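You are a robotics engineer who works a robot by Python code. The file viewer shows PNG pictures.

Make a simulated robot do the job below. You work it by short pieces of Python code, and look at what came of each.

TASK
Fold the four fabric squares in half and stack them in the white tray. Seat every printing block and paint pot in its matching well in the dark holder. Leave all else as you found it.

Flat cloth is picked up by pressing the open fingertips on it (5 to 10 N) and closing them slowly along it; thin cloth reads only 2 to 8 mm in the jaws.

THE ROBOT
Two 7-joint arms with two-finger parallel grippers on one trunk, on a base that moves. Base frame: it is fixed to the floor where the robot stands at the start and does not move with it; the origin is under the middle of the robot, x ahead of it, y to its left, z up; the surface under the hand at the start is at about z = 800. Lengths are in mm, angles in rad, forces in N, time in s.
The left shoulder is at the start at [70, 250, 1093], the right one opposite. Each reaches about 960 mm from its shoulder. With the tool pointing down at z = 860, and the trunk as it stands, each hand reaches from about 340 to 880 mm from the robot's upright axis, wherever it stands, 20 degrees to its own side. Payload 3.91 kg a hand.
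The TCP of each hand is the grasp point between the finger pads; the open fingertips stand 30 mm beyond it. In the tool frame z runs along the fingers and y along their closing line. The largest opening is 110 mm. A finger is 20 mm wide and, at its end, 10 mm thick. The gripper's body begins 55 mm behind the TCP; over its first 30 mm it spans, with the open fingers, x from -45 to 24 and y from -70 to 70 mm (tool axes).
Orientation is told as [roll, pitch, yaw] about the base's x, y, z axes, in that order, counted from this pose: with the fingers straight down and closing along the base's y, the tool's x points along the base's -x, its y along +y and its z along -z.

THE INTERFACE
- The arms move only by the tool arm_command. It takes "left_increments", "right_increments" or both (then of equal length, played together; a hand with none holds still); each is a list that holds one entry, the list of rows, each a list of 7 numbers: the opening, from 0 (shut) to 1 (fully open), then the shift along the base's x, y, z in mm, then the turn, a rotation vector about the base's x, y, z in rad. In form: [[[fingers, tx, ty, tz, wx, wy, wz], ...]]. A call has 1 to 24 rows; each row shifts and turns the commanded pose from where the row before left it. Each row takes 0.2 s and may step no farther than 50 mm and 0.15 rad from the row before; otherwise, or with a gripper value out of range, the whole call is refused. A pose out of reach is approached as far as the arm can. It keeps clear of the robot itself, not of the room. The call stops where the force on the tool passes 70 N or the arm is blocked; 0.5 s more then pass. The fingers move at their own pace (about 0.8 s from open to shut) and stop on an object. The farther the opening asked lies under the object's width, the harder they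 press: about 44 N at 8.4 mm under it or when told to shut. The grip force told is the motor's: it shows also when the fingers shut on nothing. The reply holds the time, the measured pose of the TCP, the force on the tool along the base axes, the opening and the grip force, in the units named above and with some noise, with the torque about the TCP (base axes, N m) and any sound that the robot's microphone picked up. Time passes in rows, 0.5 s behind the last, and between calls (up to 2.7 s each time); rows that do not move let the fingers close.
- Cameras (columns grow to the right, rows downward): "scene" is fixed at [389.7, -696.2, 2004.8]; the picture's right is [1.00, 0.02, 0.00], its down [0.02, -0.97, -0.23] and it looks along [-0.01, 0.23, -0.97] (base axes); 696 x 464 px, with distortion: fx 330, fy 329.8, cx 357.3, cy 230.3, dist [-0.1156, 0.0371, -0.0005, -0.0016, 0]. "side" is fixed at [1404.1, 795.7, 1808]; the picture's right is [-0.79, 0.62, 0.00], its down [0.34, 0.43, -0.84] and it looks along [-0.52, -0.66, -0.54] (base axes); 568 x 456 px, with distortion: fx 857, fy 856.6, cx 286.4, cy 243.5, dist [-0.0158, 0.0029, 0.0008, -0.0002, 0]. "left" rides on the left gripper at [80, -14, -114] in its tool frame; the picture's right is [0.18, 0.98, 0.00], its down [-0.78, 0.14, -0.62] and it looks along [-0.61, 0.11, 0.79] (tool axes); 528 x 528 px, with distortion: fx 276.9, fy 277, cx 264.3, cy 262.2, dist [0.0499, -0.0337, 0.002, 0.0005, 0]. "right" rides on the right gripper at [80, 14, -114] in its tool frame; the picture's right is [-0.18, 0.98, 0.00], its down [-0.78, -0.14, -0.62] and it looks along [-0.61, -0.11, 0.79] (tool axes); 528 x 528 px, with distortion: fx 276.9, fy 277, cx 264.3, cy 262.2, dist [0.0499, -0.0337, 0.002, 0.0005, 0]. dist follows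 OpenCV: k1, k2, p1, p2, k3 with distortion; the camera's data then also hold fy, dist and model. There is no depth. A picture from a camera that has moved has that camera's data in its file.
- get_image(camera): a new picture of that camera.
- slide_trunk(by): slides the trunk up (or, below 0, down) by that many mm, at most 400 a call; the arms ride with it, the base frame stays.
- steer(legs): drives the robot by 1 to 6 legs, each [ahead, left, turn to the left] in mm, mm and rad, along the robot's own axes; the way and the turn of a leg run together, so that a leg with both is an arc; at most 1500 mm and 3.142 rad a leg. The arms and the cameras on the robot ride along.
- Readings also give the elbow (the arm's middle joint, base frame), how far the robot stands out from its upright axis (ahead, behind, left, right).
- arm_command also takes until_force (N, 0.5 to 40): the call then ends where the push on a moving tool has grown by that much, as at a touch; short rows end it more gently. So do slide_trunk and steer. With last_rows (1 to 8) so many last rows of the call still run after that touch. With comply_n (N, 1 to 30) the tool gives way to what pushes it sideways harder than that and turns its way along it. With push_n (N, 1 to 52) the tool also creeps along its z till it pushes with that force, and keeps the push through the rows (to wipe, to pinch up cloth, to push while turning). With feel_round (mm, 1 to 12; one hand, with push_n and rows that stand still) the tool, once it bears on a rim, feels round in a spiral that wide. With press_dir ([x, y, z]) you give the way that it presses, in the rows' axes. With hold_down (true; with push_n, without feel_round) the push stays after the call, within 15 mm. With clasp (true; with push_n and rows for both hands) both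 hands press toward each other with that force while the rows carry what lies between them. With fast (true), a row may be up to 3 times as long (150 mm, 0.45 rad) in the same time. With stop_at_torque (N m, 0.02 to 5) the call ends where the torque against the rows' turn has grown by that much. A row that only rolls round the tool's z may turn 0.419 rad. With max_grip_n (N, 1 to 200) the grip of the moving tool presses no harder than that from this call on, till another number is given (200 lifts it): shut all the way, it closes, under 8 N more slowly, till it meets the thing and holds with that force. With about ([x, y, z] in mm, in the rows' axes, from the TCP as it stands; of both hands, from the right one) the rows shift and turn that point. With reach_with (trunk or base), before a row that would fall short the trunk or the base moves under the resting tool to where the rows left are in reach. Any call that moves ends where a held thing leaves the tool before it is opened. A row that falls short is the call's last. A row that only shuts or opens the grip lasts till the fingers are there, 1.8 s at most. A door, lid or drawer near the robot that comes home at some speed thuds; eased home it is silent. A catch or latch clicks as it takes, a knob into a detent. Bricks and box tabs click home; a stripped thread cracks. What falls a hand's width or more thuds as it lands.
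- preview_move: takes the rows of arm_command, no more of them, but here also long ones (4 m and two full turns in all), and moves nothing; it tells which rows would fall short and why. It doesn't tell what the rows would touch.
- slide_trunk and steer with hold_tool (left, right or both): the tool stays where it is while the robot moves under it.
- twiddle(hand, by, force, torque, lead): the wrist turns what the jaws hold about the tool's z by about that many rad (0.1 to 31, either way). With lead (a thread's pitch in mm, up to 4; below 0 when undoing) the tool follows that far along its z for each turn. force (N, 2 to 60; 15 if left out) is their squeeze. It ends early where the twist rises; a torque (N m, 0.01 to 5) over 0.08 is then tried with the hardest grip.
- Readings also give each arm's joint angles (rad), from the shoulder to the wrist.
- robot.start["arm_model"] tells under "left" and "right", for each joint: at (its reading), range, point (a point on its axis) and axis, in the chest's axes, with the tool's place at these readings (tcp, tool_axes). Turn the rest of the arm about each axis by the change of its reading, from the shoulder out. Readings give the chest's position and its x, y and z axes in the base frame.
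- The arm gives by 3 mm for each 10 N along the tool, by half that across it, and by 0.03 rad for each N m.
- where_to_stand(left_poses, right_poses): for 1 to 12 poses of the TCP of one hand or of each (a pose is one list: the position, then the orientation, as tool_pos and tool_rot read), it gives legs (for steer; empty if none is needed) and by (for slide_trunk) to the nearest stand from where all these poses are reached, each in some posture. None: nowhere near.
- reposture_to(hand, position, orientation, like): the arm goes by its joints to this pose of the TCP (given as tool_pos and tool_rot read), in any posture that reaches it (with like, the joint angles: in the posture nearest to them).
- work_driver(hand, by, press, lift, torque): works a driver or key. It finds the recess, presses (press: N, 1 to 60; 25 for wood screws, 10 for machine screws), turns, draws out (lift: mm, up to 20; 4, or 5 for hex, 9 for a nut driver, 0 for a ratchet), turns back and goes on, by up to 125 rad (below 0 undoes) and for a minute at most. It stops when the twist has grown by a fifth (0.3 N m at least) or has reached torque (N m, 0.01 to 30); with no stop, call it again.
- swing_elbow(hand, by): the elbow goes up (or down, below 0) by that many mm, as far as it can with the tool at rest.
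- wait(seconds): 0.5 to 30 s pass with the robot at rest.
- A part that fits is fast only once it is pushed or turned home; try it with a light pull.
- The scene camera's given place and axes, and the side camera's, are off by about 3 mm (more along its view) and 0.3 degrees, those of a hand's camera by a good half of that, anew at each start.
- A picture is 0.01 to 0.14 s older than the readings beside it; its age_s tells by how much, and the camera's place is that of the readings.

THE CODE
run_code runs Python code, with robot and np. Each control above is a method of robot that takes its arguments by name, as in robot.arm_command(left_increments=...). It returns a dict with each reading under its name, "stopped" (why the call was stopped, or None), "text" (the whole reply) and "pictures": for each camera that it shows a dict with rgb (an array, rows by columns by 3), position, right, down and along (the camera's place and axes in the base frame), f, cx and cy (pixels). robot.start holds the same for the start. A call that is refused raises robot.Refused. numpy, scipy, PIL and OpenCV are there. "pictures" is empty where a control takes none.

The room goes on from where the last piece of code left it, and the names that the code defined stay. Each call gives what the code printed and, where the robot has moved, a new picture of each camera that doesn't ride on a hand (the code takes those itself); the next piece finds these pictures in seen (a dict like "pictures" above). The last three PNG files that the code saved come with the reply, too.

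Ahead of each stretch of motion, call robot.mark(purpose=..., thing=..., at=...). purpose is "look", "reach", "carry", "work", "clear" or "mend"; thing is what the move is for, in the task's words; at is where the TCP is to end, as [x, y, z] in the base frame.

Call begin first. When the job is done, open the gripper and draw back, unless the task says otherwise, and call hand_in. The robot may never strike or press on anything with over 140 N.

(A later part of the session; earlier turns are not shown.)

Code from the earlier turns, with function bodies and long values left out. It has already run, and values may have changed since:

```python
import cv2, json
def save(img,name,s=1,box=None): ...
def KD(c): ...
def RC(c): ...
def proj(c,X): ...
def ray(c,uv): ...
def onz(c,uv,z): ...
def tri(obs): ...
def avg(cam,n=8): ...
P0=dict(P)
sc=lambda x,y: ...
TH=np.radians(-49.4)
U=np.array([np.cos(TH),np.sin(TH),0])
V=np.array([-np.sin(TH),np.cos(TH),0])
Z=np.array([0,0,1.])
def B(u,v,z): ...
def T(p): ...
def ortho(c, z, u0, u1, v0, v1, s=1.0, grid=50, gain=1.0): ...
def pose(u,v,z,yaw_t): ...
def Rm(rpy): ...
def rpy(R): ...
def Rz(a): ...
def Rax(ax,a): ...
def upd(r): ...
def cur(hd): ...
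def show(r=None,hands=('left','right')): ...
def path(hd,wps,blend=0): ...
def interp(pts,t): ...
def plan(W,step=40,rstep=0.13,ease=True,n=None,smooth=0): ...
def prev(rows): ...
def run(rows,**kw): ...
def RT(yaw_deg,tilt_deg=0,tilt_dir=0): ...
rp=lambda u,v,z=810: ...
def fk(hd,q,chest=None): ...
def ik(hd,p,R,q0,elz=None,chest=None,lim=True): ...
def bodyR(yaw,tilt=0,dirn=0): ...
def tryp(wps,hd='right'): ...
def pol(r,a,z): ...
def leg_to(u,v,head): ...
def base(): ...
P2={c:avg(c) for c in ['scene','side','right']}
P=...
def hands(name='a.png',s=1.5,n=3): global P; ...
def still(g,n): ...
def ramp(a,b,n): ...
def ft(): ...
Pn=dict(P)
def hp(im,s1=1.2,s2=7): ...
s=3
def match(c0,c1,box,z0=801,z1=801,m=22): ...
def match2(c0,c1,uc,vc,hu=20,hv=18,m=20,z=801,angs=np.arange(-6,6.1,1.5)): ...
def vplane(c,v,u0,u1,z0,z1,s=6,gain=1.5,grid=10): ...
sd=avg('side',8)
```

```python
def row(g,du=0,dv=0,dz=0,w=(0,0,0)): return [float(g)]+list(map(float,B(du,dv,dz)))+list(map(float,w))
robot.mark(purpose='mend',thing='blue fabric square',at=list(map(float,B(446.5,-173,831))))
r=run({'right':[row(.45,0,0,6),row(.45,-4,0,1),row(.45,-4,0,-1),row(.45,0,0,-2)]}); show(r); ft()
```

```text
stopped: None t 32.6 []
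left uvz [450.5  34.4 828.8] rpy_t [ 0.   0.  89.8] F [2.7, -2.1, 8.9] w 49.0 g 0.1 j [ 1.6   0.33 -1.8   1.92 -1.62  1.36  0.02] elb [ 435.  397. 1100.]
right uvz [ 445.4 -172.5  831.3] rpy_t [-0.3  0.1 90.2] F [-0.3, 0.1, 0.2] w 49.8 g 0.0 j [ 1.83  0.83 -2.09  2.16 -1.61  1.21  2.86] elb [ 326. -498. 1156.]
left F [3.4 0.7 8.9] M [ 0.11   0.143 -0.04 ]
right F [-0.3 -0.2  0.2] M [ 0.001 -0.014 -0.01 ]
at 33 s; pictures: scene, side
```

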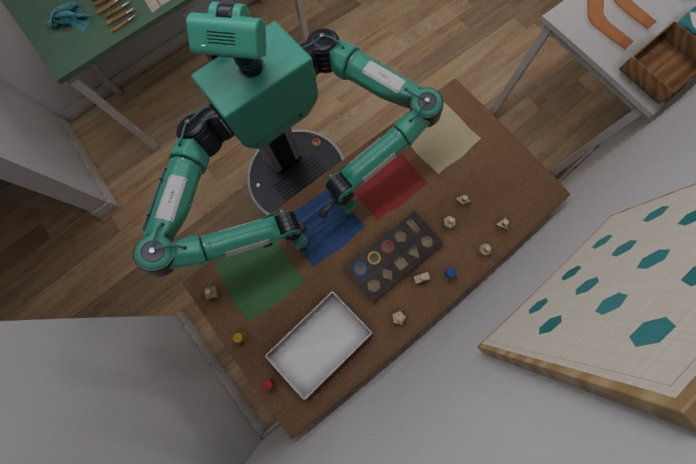

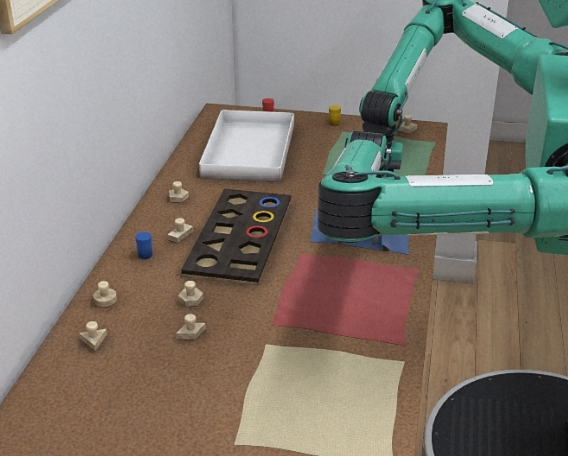

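```python
Pb={c:avg(c,8) for c in ['left','right']}
robot.mark(purpose='work',thing='blue fabric square',at=list(map(float,B(450,35,830))))
cl=still(0.45,5)+ramp(0.45,0.13,8)+still(0,2)
r=run({'left':cl,'right':cl},push_n=8); show(r); ft()
hands(n=8)
save(np.hstack([ortho(P[c],801,280,640,-260,120,2) for c in ['left','right']]),'b.png')
```

```text
stopped: None t 40.7 []
left uvz [447.6  33.7 828.8] rpy_t [ 0.1  0.3 89.7] F [-2.7, 2.3, 7.2] w 6.2 g 4.1 j [ 1.6   0.33 -1.8   1.92 -1.62  1.35  0.02] elb [ 435.  397. 1099.]
right uvz [ 446.6 -172.3  830.6] rpy_t [-0.3  0.  90.2] F [0.9, -0.4, 8.2] w 2.0 g 43.8 j [ 1.82  0.83 -2.08  2.15 -1.61  1.21  2.86] elb [ 326. -498. 1153.]
left F [-3.5 -0.6  7.2] M [0.177 0.099 0.02 ]
right F [0.9 0.4 8.2] M [-0.02  -0.023  0.   ]
at 41 s; pictures: scene, side, a.png, b.png
```

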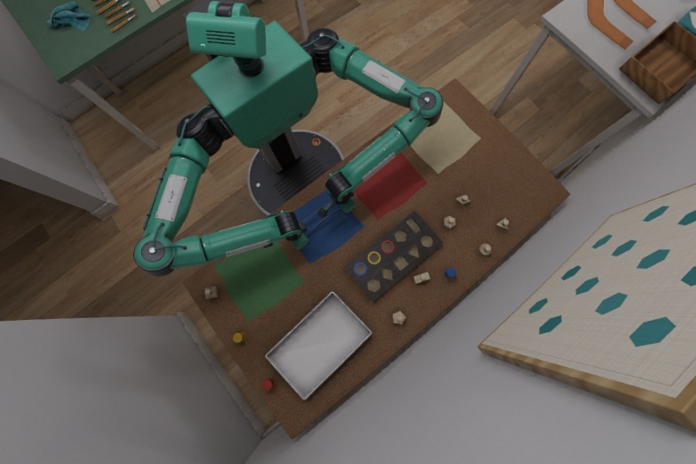

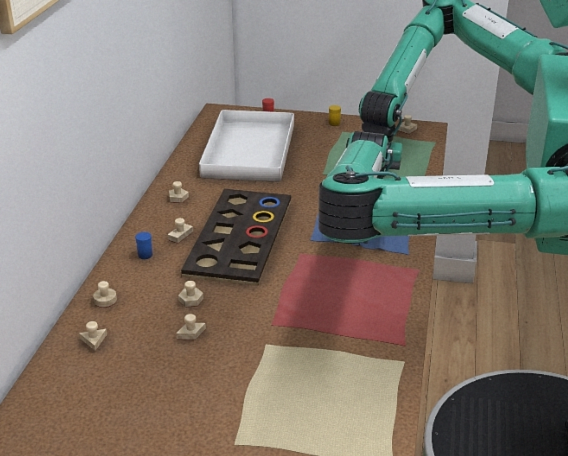

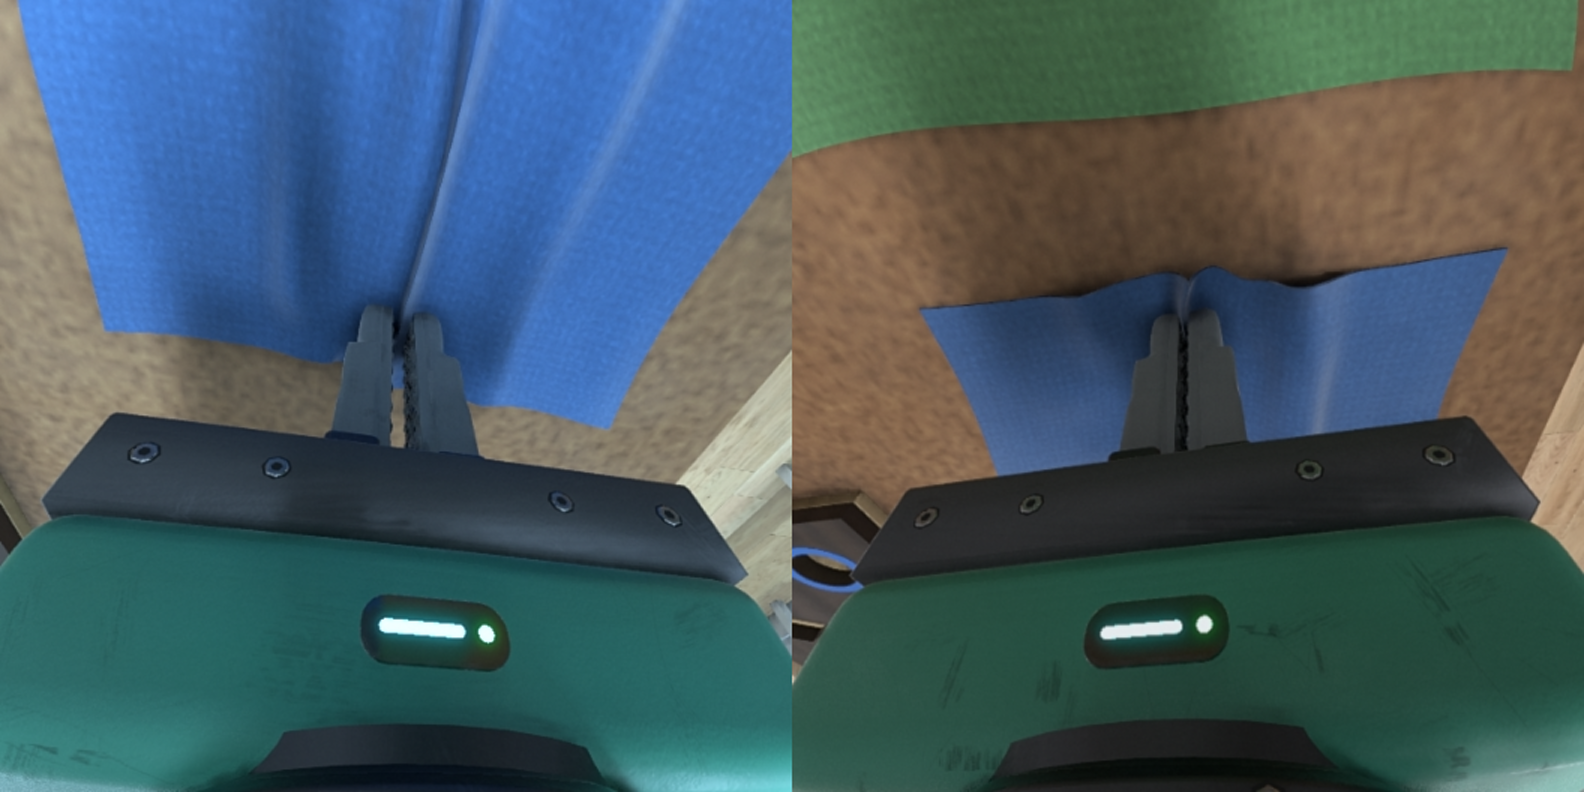

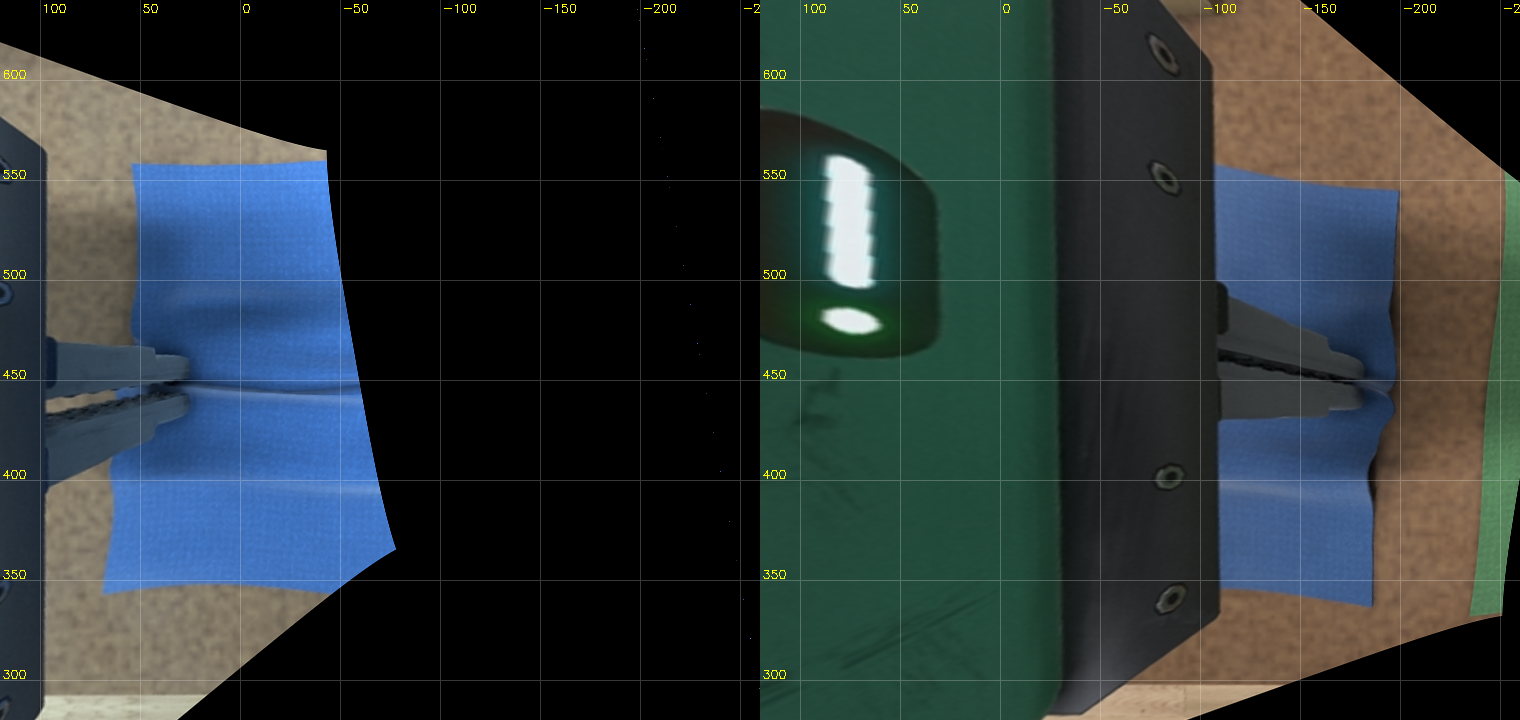

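```python
robot.mark(purpose='work',thing='blue fabric square',at=list(map(float,B(447,34,945))))
up=[row(0,0,0,1.5),row(0),row(0),row(0)]
r=run({'left':up,'right':up}); show(r); ft()
hands()
```

```text
stopped: None t 41.6 []
left uvz [447.8  33.6 828.8] rpy_t [ 0.3  0.3 89.7] F [-3.2, 0.1, 4.4] w 2.1 g 44.0 j [ 1.6   0.33 -1.79  1.93 -1.62  1.35  0.02] elb [ 435.  397. 1099.]
right uvz [ 446.7 -172.4  830.8] rpy_t [-0.2 -0.1 90.2] F [2.1, 0.1, 3.8] w 2.0 g 43.1 j [ 1.82  0.84 -2.08  2.16 -1.61  1.21  2.86] elb [ 326. -498. 1154.]
left F [-2.2 -2.4  4.4] M [0.084 0.021 0.02 ]
right F [1.3 1.7 3.8] M [ 0.017 -0.041 -0.01 ]
at 42 s; pictures: scene, side, a.png
```

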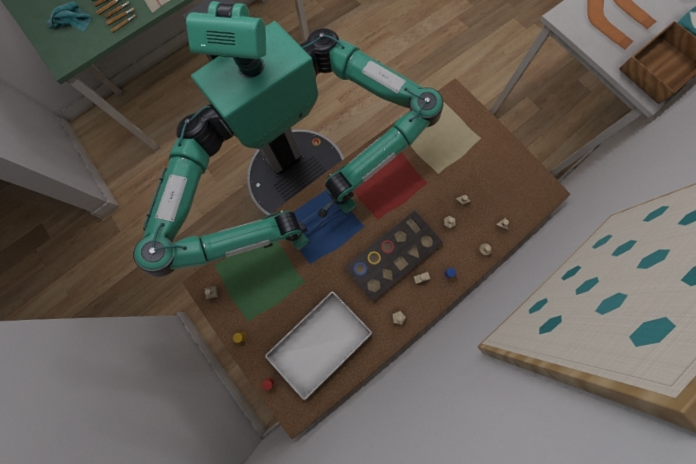

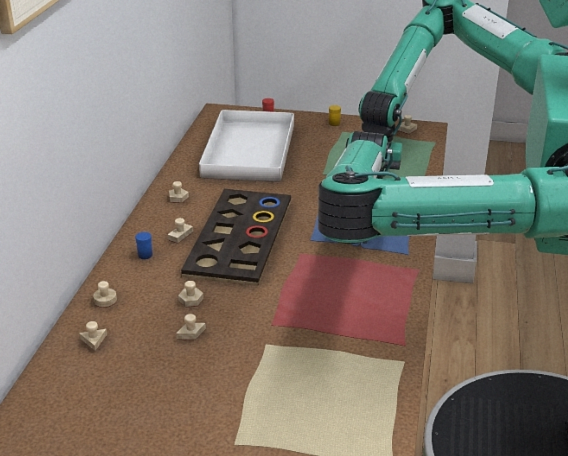

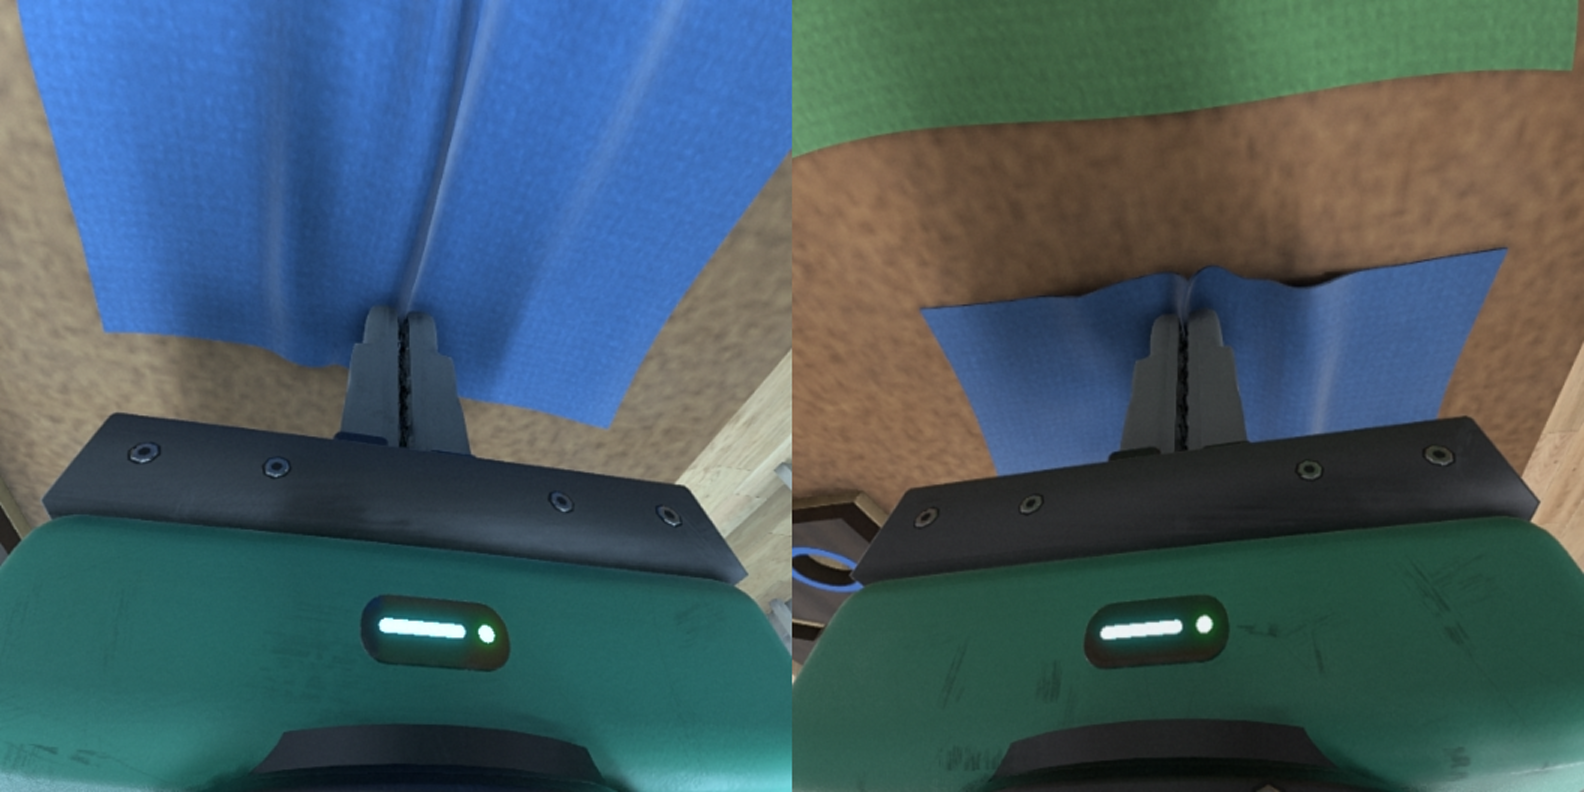

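```python
robot.mark(purpose='work',thing='blue fabric square',at=list(map(float,B(447,34,1010))))
up=[row(0,0,0,d) for d in (6,12,18,22,24,24,24,22,18,10)]
r=run({'left':up,'right':up}); show(r); ft()
hands()
def fixed(name='b.png',n=4,sbox=(240,170,400,330),dbox=(260,110,460,300)):
    global F
    F={c:avg(c,n) for c in ['scene','side']}
    a=F['scene']['rgb'][sbox[1]:sbox[3],sbox[0]:sbox[2]]; b=F['side']['rgb'][dbox[1]:dbox[3],dbox[0]:dbox[2]]
    a=cv2.resize(np.clip(a*1.6,0,255).astype(np.uint8),None,fx=760/a.shape[0],fy=760/a.shape[0],interpolation=cv2.INTER_CUBIC); b=cv2.resize(b,None,fx=760/b.shape[0],fy=760/b.shape[0],interpolation=cv2.INTER_CUBIC)
    save(np.hstack([a[:759],b[:759]]),name)
fixed()
```

```text
stopped: None t 44.0 []
left uvz [ 449.1   34.4 1006.9] rpy_t [ 0.1  0.3 89.7] F [-0.6, -0.1, -0.4] w 2.1 g 43.5 j [ 1.84  0.35 -1.58  1.91 -1.3   1.56 -0.02] elb [ 419.  406. 1194.]
right uvz [ 445.5 -173.7 1008.9] rpy_t [ 0.   0.  90.1] F [0.1, 0.3, -0.1] w 1.9 g 44.2 j [ 2.11  0.88 -1.88  2.14 -1.23  1.49  2.76] elb [ 287. -508. 1225.]
left F [-0.3 -0.5 -0.4] M [ 0.026 -0.062  0.01 ]
right F [-0.2  0.3 -0.1] M [ 0.015 -0.013  0.   ]
at 46 s; pictures: scene, side, a.png, b.png
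```

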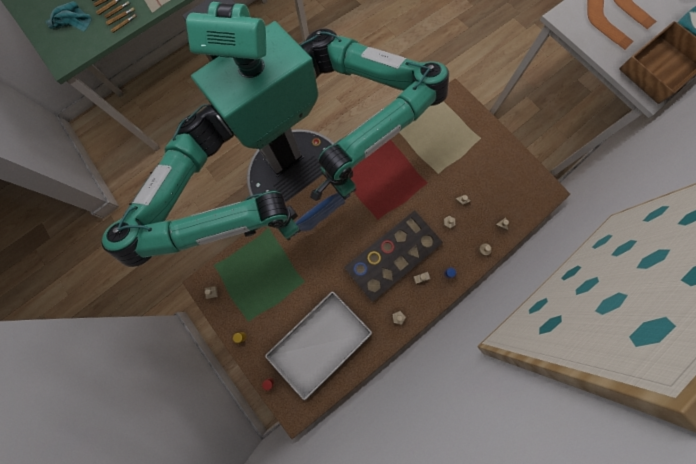

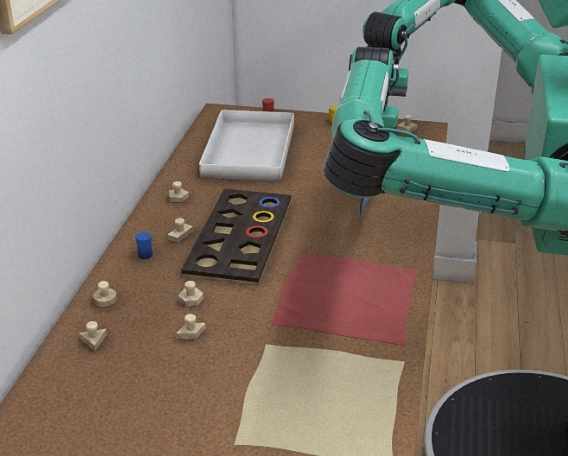

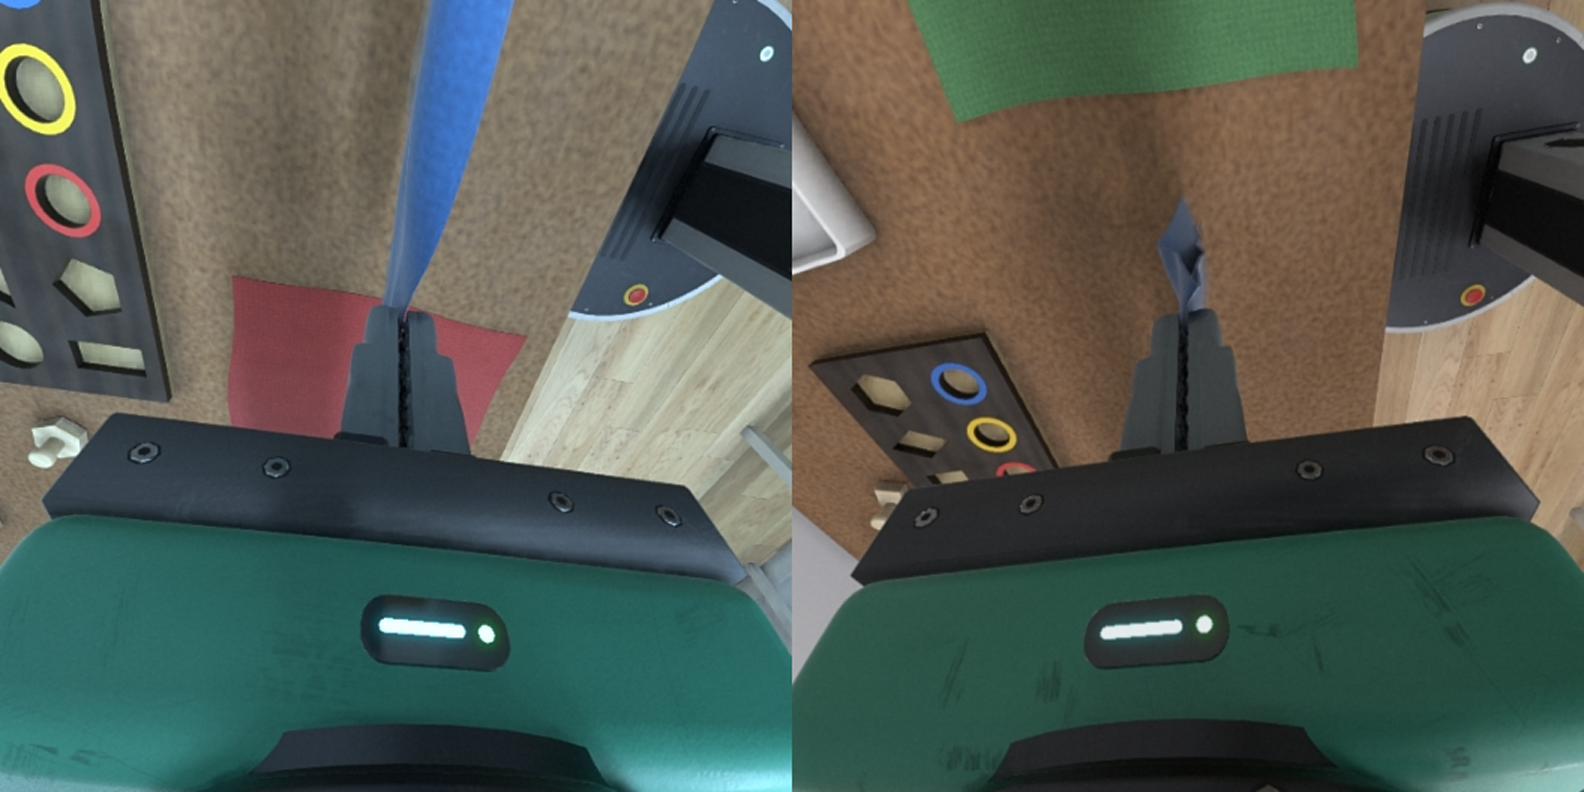

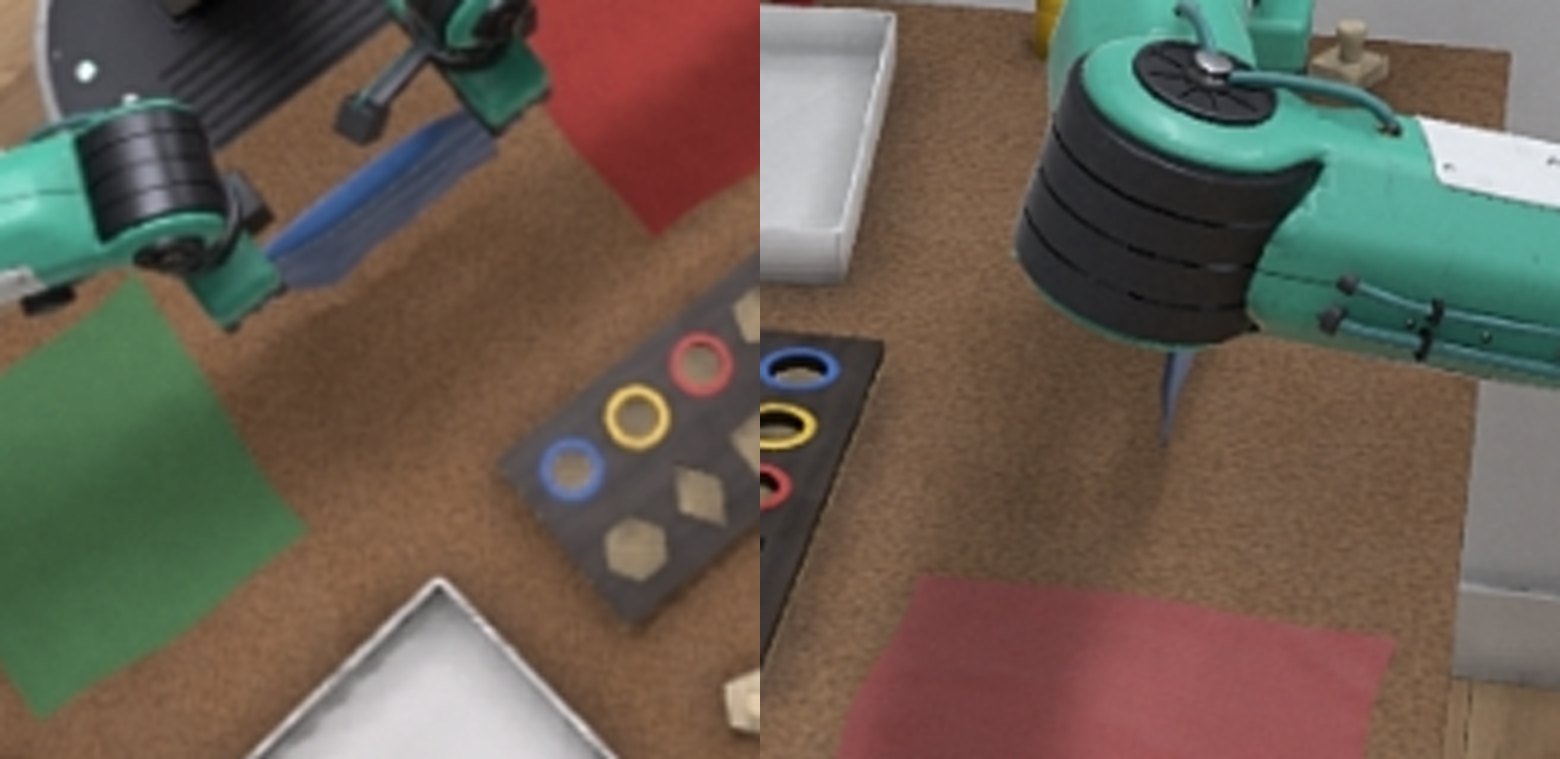

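```python
robot.mark(purpose='carry',thing='blue fabric square',at=list(map(float,B(745,-240,840))))
r=upd(robot.steer(legs=[leg_to(8,-265,TH)])); show(r); print(base())
for c,pts in [('right',[(893,-157),(923,-508),(673,-176)]),('scene',[(875,-168),(903,-493),(703,-510),(675,-185)])]:
    print(c,T(onz(P0[c],proj(P0[c],np.array([B(u,v,810) for u,v in pts])),843)).round())
hands()
```

```text
stopped: None t 47.9 []
left uvz [ 469.7 -268.1 1006.7] rpy_t [ 0.1  0.4 89.7] F [-0.5, -0.3, 0.3] w 2.1 g 43.7 j [ 1.84  0.35 -1.58  1.91 -1.3   1.56 -0.02] elb [ 440.  103. 1194.]
right uvz [ 465.9 -475.7 1009. ] rpy_t [ 0.   0.1 90.1] F [0.4, 0.2, 0.1] w 1.9 g 43.8 j [ 2.11  0.87 -1.88  2.14 -1.23  1.49  2.76] elb [ 307. -813. 1225.]
(array([   1.8, -266.1]), 0.18)
right [[ 871. -180.  843.]
 [ 898. -493.  843.]
 [ 675. -197.  843.]]
scene [[ 872. -168.  843.]
 [ 900. -484.  843.]
 [ 705. -500.  843.]
 [ 678. -184.  843.]]
at 48 s; pictures: scene, side, a.png
```

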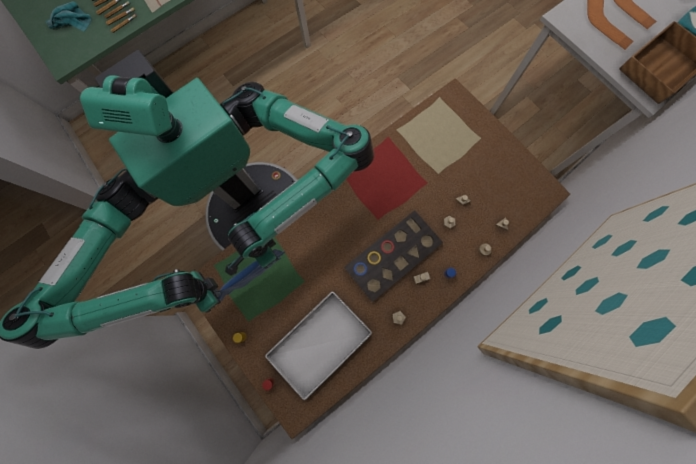

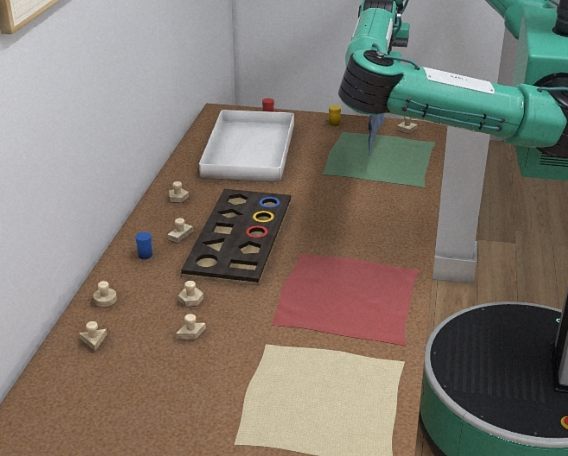

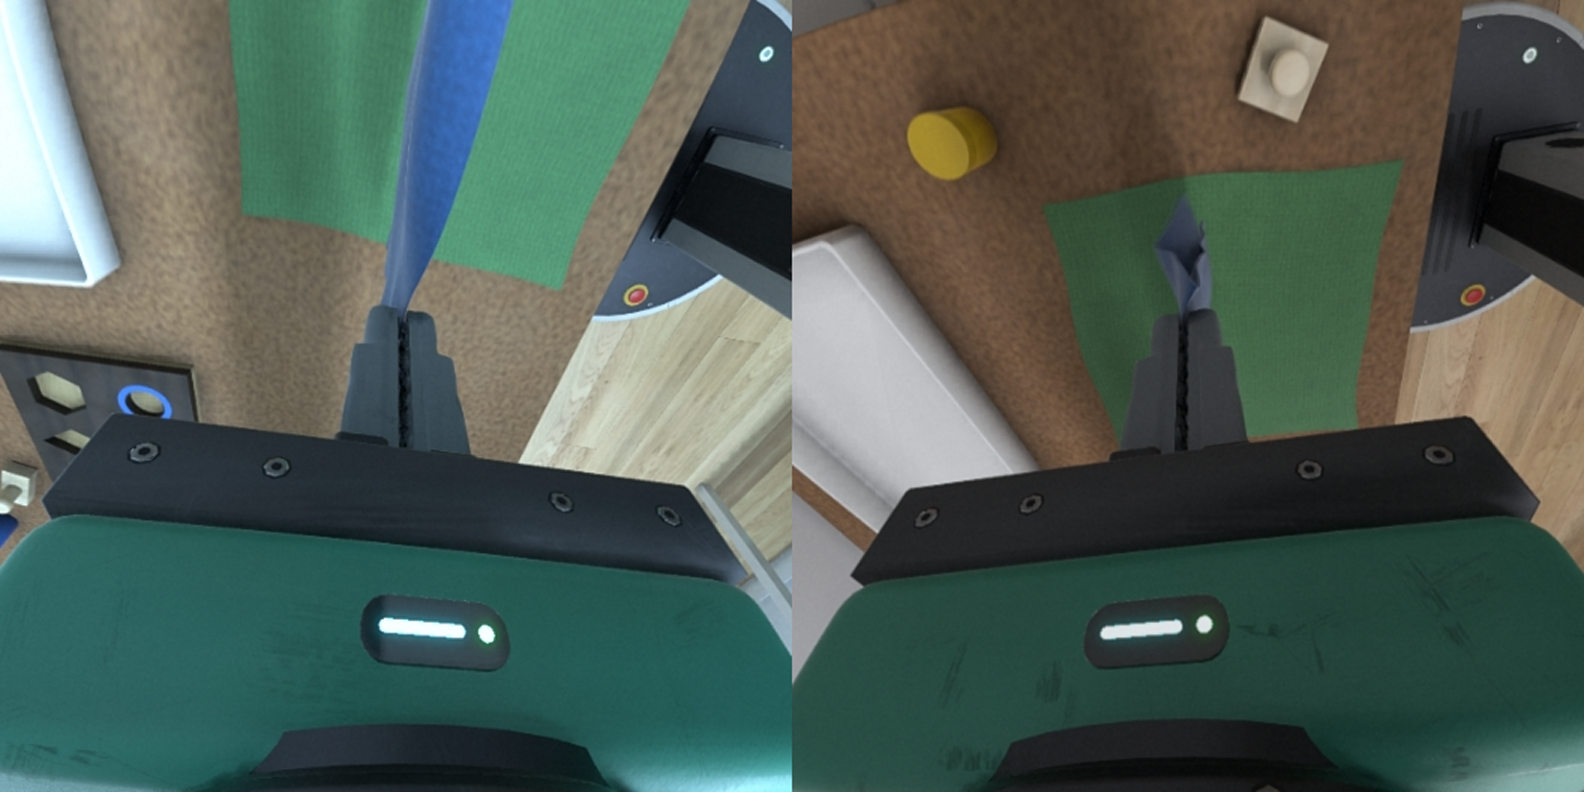

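```python
PG={c:avg(c,8) for c in ['left','right']}
TC=np.array([786.,-341]); TA=5.0
def traypose(a,ztip,tilt,sp,b=0,dzl=-2):
    ca,sa=np.cos(np.radians(TA)),np.sin(np.radians(TA)); R=RT(90+TA,tilt,TA); out={}
    for hd,sg in (('left',1),('right',-1)):
        l=b+sg*sp/2; tip=B(TC[0]+a*ca-l*sa,TC[1]+a*sa+l*ca,ztip+(dzl if hd=='left' else 0))
        out[hd]=(tip-30*R[:,2],R)
    return out
def both(poses,g): 
    g=g if isinstance(g,(list,tuple)) else [g]*len(poses)
    return {hd:[(p[hd][0],p[hd][1],gg) for p,gg in zip(poses,g)] for hd in('left','right')}
def spacing(): return float(np.linalg.norm((cur('left')[0]-cur('right')[0])[:2]))
SP=spacing()-0.5; print(SP)
rows=plan(both([traypose(35,980,23,SP),traypose(66,958,25,SP),traypose(70,925,25,SP)],0),step=28,smooth=2)
r=prev(rows); print(len(rows['left']))
if 'short' not in r['text']:
    r=run(rows); show(r); hands(); fixed(sbox=(250,270,390,410),dbox=(170,40,340,200))
```

```text
207.12670830122022
every row is in reach
17
stopped: None t 52.8 []
left uvz [ 834.1 -234.5  949.2] rpy_t [-24.9  -0.2  95.1] F [-0.8, -0.2, 0.3] w 2.1 g 44.2 j [ 1.69  0.1  -1.72  0.88 -1.74  1.26 -0.65] elb [4.690e+02 1.000e+00 1.136e+03]
right uvz [ 851.7 -440.8  951.2] rpy_t [-24.9   0.1  95. ] F [-0.3, 0.3, -0.2] w 2.0 g 43.8 j [ 1.74  0.35 -1.85  0.97 -1.55  1.11  2.14] elb [ 449. -636. 1154.]
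at 53 s; pictures: scene, side, a.png, b.png
```

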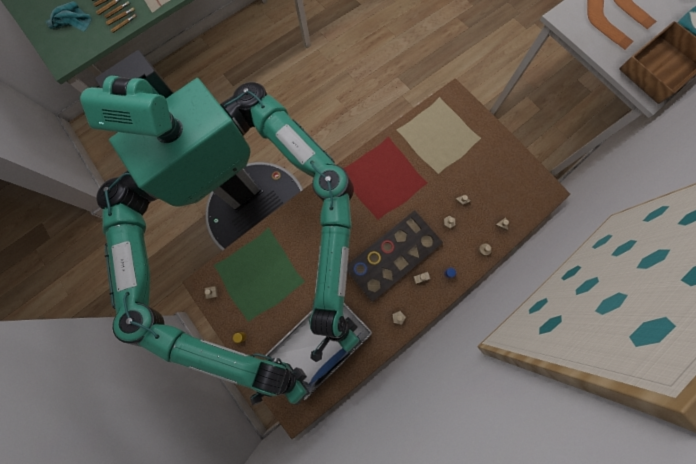

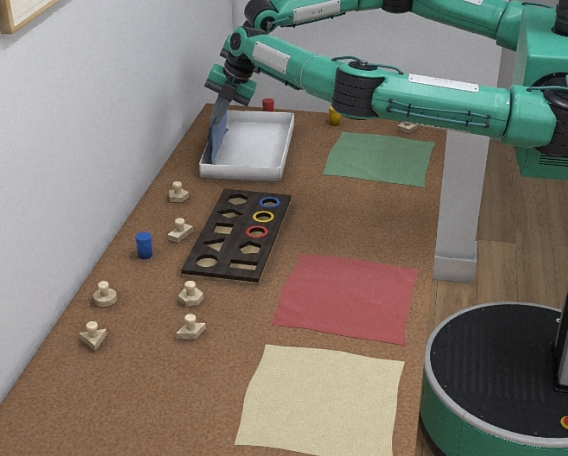

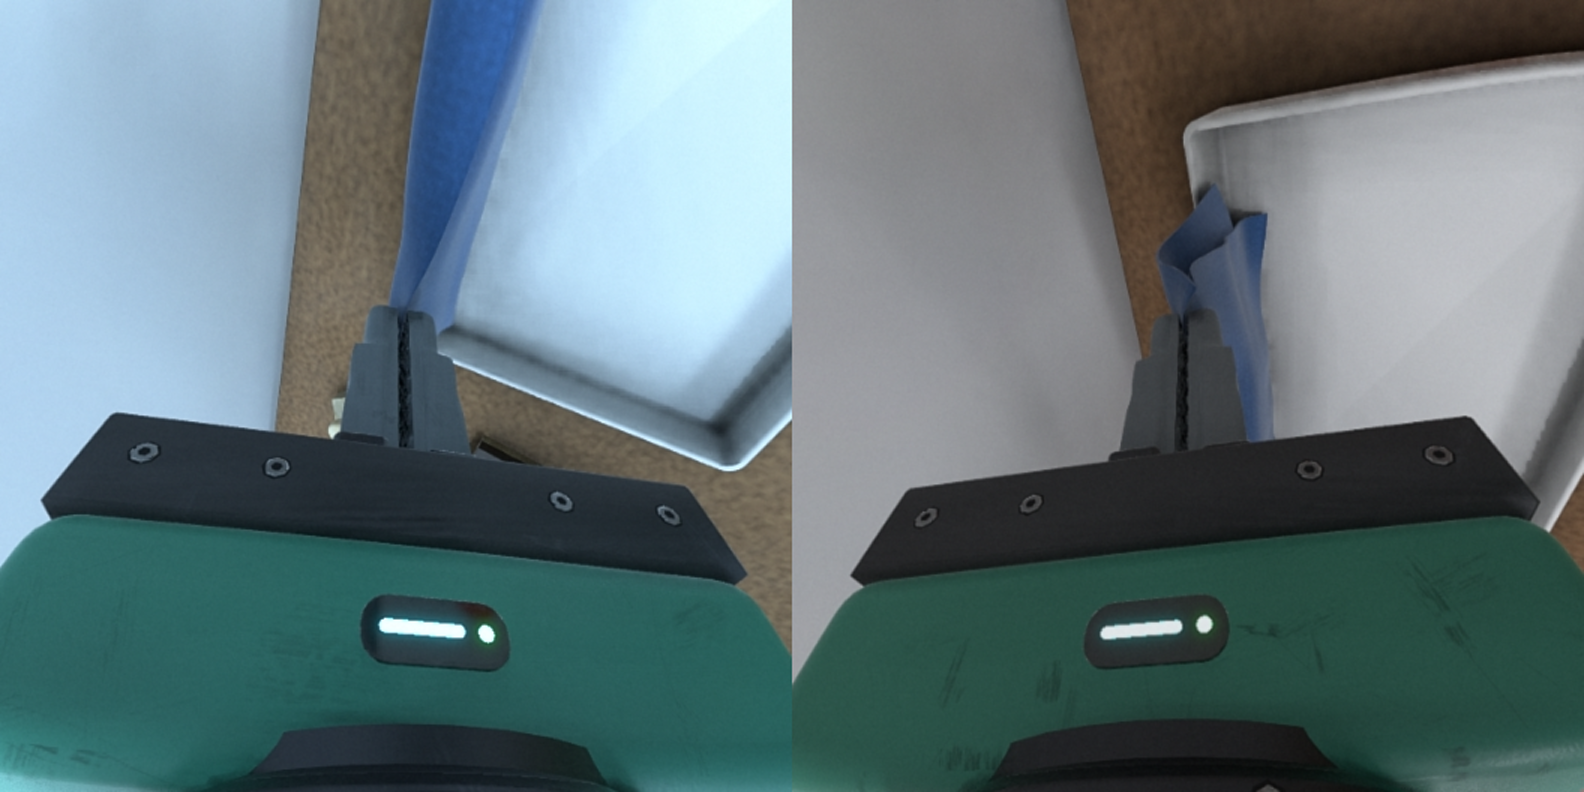

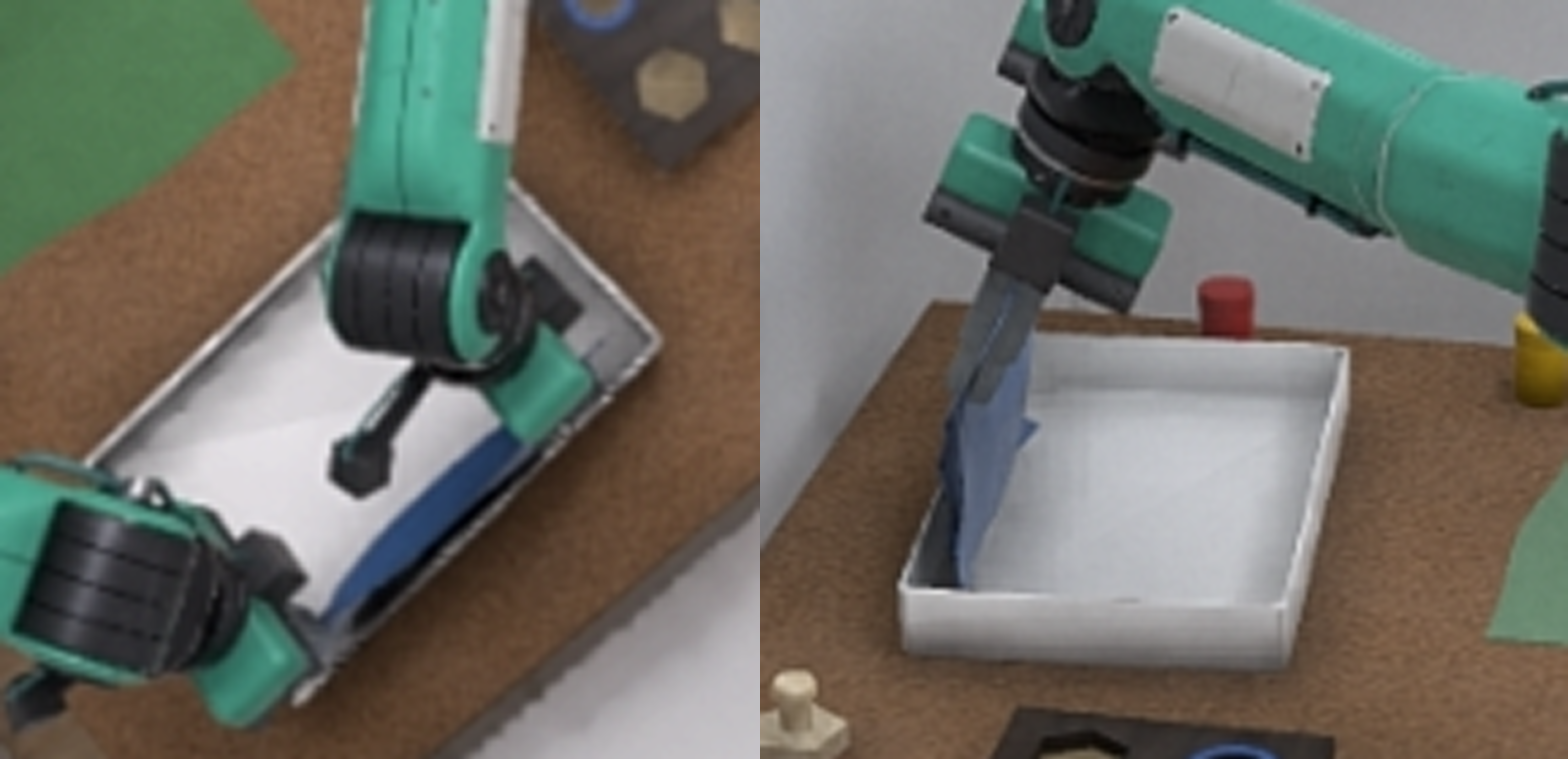

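```python
def TR(p):
    t=T(p); d=t[...,:2]-TC; ca,sa=np.cos(np.radians(TA)),np.sin(np.radians(TA))
    return np.stack([d[...,0]*ca+d[...,1]*sa,-d[...,0]*sa+d[...,1]*ca,t[...,2]],-1)
print('near corner on floor',TR(onz(P['right'],[(316.7,142)],805)).round(), 'far corner if z=805,820',TR(onz(P['right'],[(280.7,122.7)],805)).round(),TR(onz(P['right'],[(280.7,122.7)],820)).round())
print('tri',TR(tri([(P['right'],(316.7,142)),(F['side'],(228.9,129.5))])[0]))
print('side corners at 815',TR(onz(F['side'],[(228.9,129.5),(212.5,163.5)],815)).round())
print('rim farR',TR(onz(P['right'],[((1188-792)/1.5,126/1.5)],843)).round(),'rim L',TR(onz(P['left'],[(735/1.5,470/1.5)],843)).round())
print('floor corner L', TR(onz(P['left'],[(722/1.5,425/1.5)],803)).round())
for hd in('left','right'):
    p,R=cur(hd); print(TR(p+30*R[:,2]).round(1))
hands(n=8)
save(np.clip(P['right']['rgb'][60:310,200:370]*1.4,0,255).astype(np.uint8),'b.png',4)
```

```text
near corner on floor [[  74. -112.  805.]] far corner if z=805,820 [[ 105. -130.  805.]] [[  98. -133.  820.]]
tri [  74.61109712 -113.23017737  809.07830144]
side corners at 815 [[  74. -102.  815.]
 [  82.   96.  815.]]
rim farR [[  97. -164.  843.]] rim L [[-95. 154. 843.]]
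floor corner L [[-95. 154. 803.]]
[ 69.9 102.  922. ]
[  69.4 -105.2  924. ]
at 53 s; pictures: a.png, b.png
```

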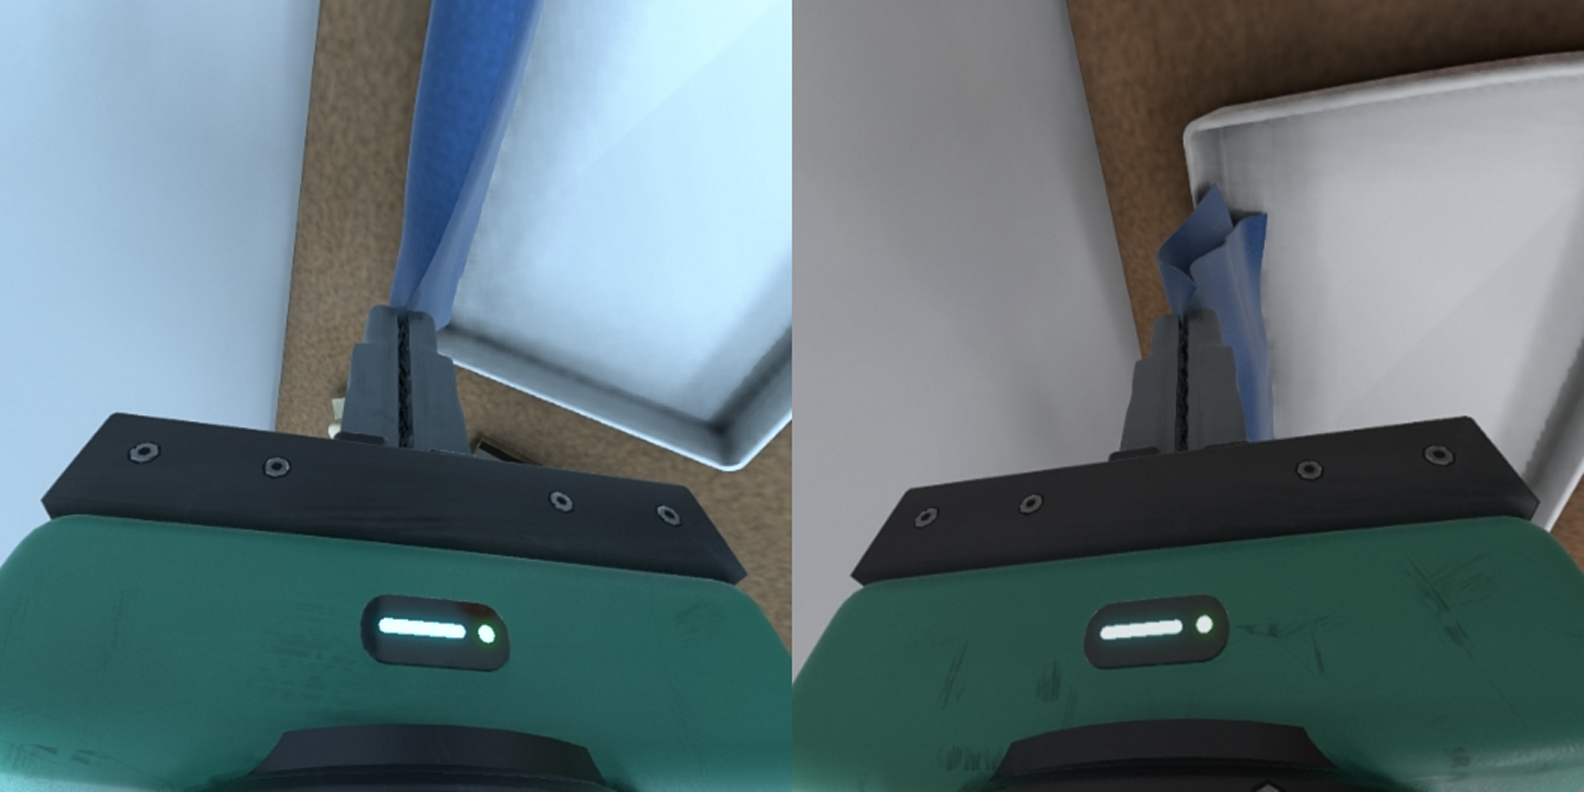

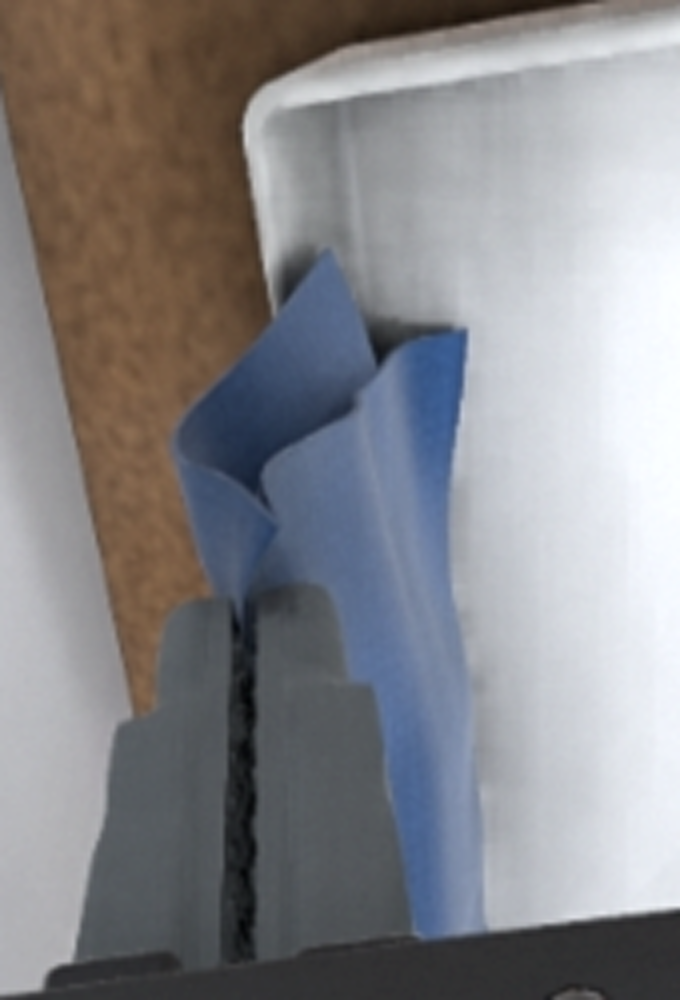

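```python
robot.mark(purpose='carry',thing='blue fabric square',at=list(map(float,traypose(-48,814,15,SP)['left'][0])))
ps=[traypose(69,934,25,SP),traypose(52,927,24,SP),traypose(28,910,22,SP),traypose(-12,866,18,SP),traypose(-48,814,15,SP)]
rows=plan(both(ps,0),step=11,smooth=0); print(len(rows['left']))
r=run(rows); show(r); ft(); hands(); fixed(sbox=(250,270,390,410),dbox=(170,40,340,200))
```

```text
18
stopped: None t 57.3 []
left uvz [ 721.2 -242.5  841. ] rpy_t [-15.    0.1  95. ] F [-0.5, -0.3, 0.4] w 2.1 g 44.1 j [ 1.58  0.24 -1.77  1.28 -1.75  1.28 -0.39] elb [ 464.   58. 1094.]
right uvz [ 739.  -449.1  843.4] rpy_t [-15.2  -0.1  94.9] F [0.1, 0.2, 0.5] w 1.9 g 44.2 j [ 1.7   0.52 -1.95  1.38 -1.6   1.09  2.38] elb [ 426. -699. 1132.]
left F [-0.1 -0.6  0.4] M [ 0.064 -0.002  0.01 ]
right F [-0.1  0.2  0.5] M [-0.005 -0.022 -0.02 ]
at 57 s; pictures: scene, side, a.png, b.png
```

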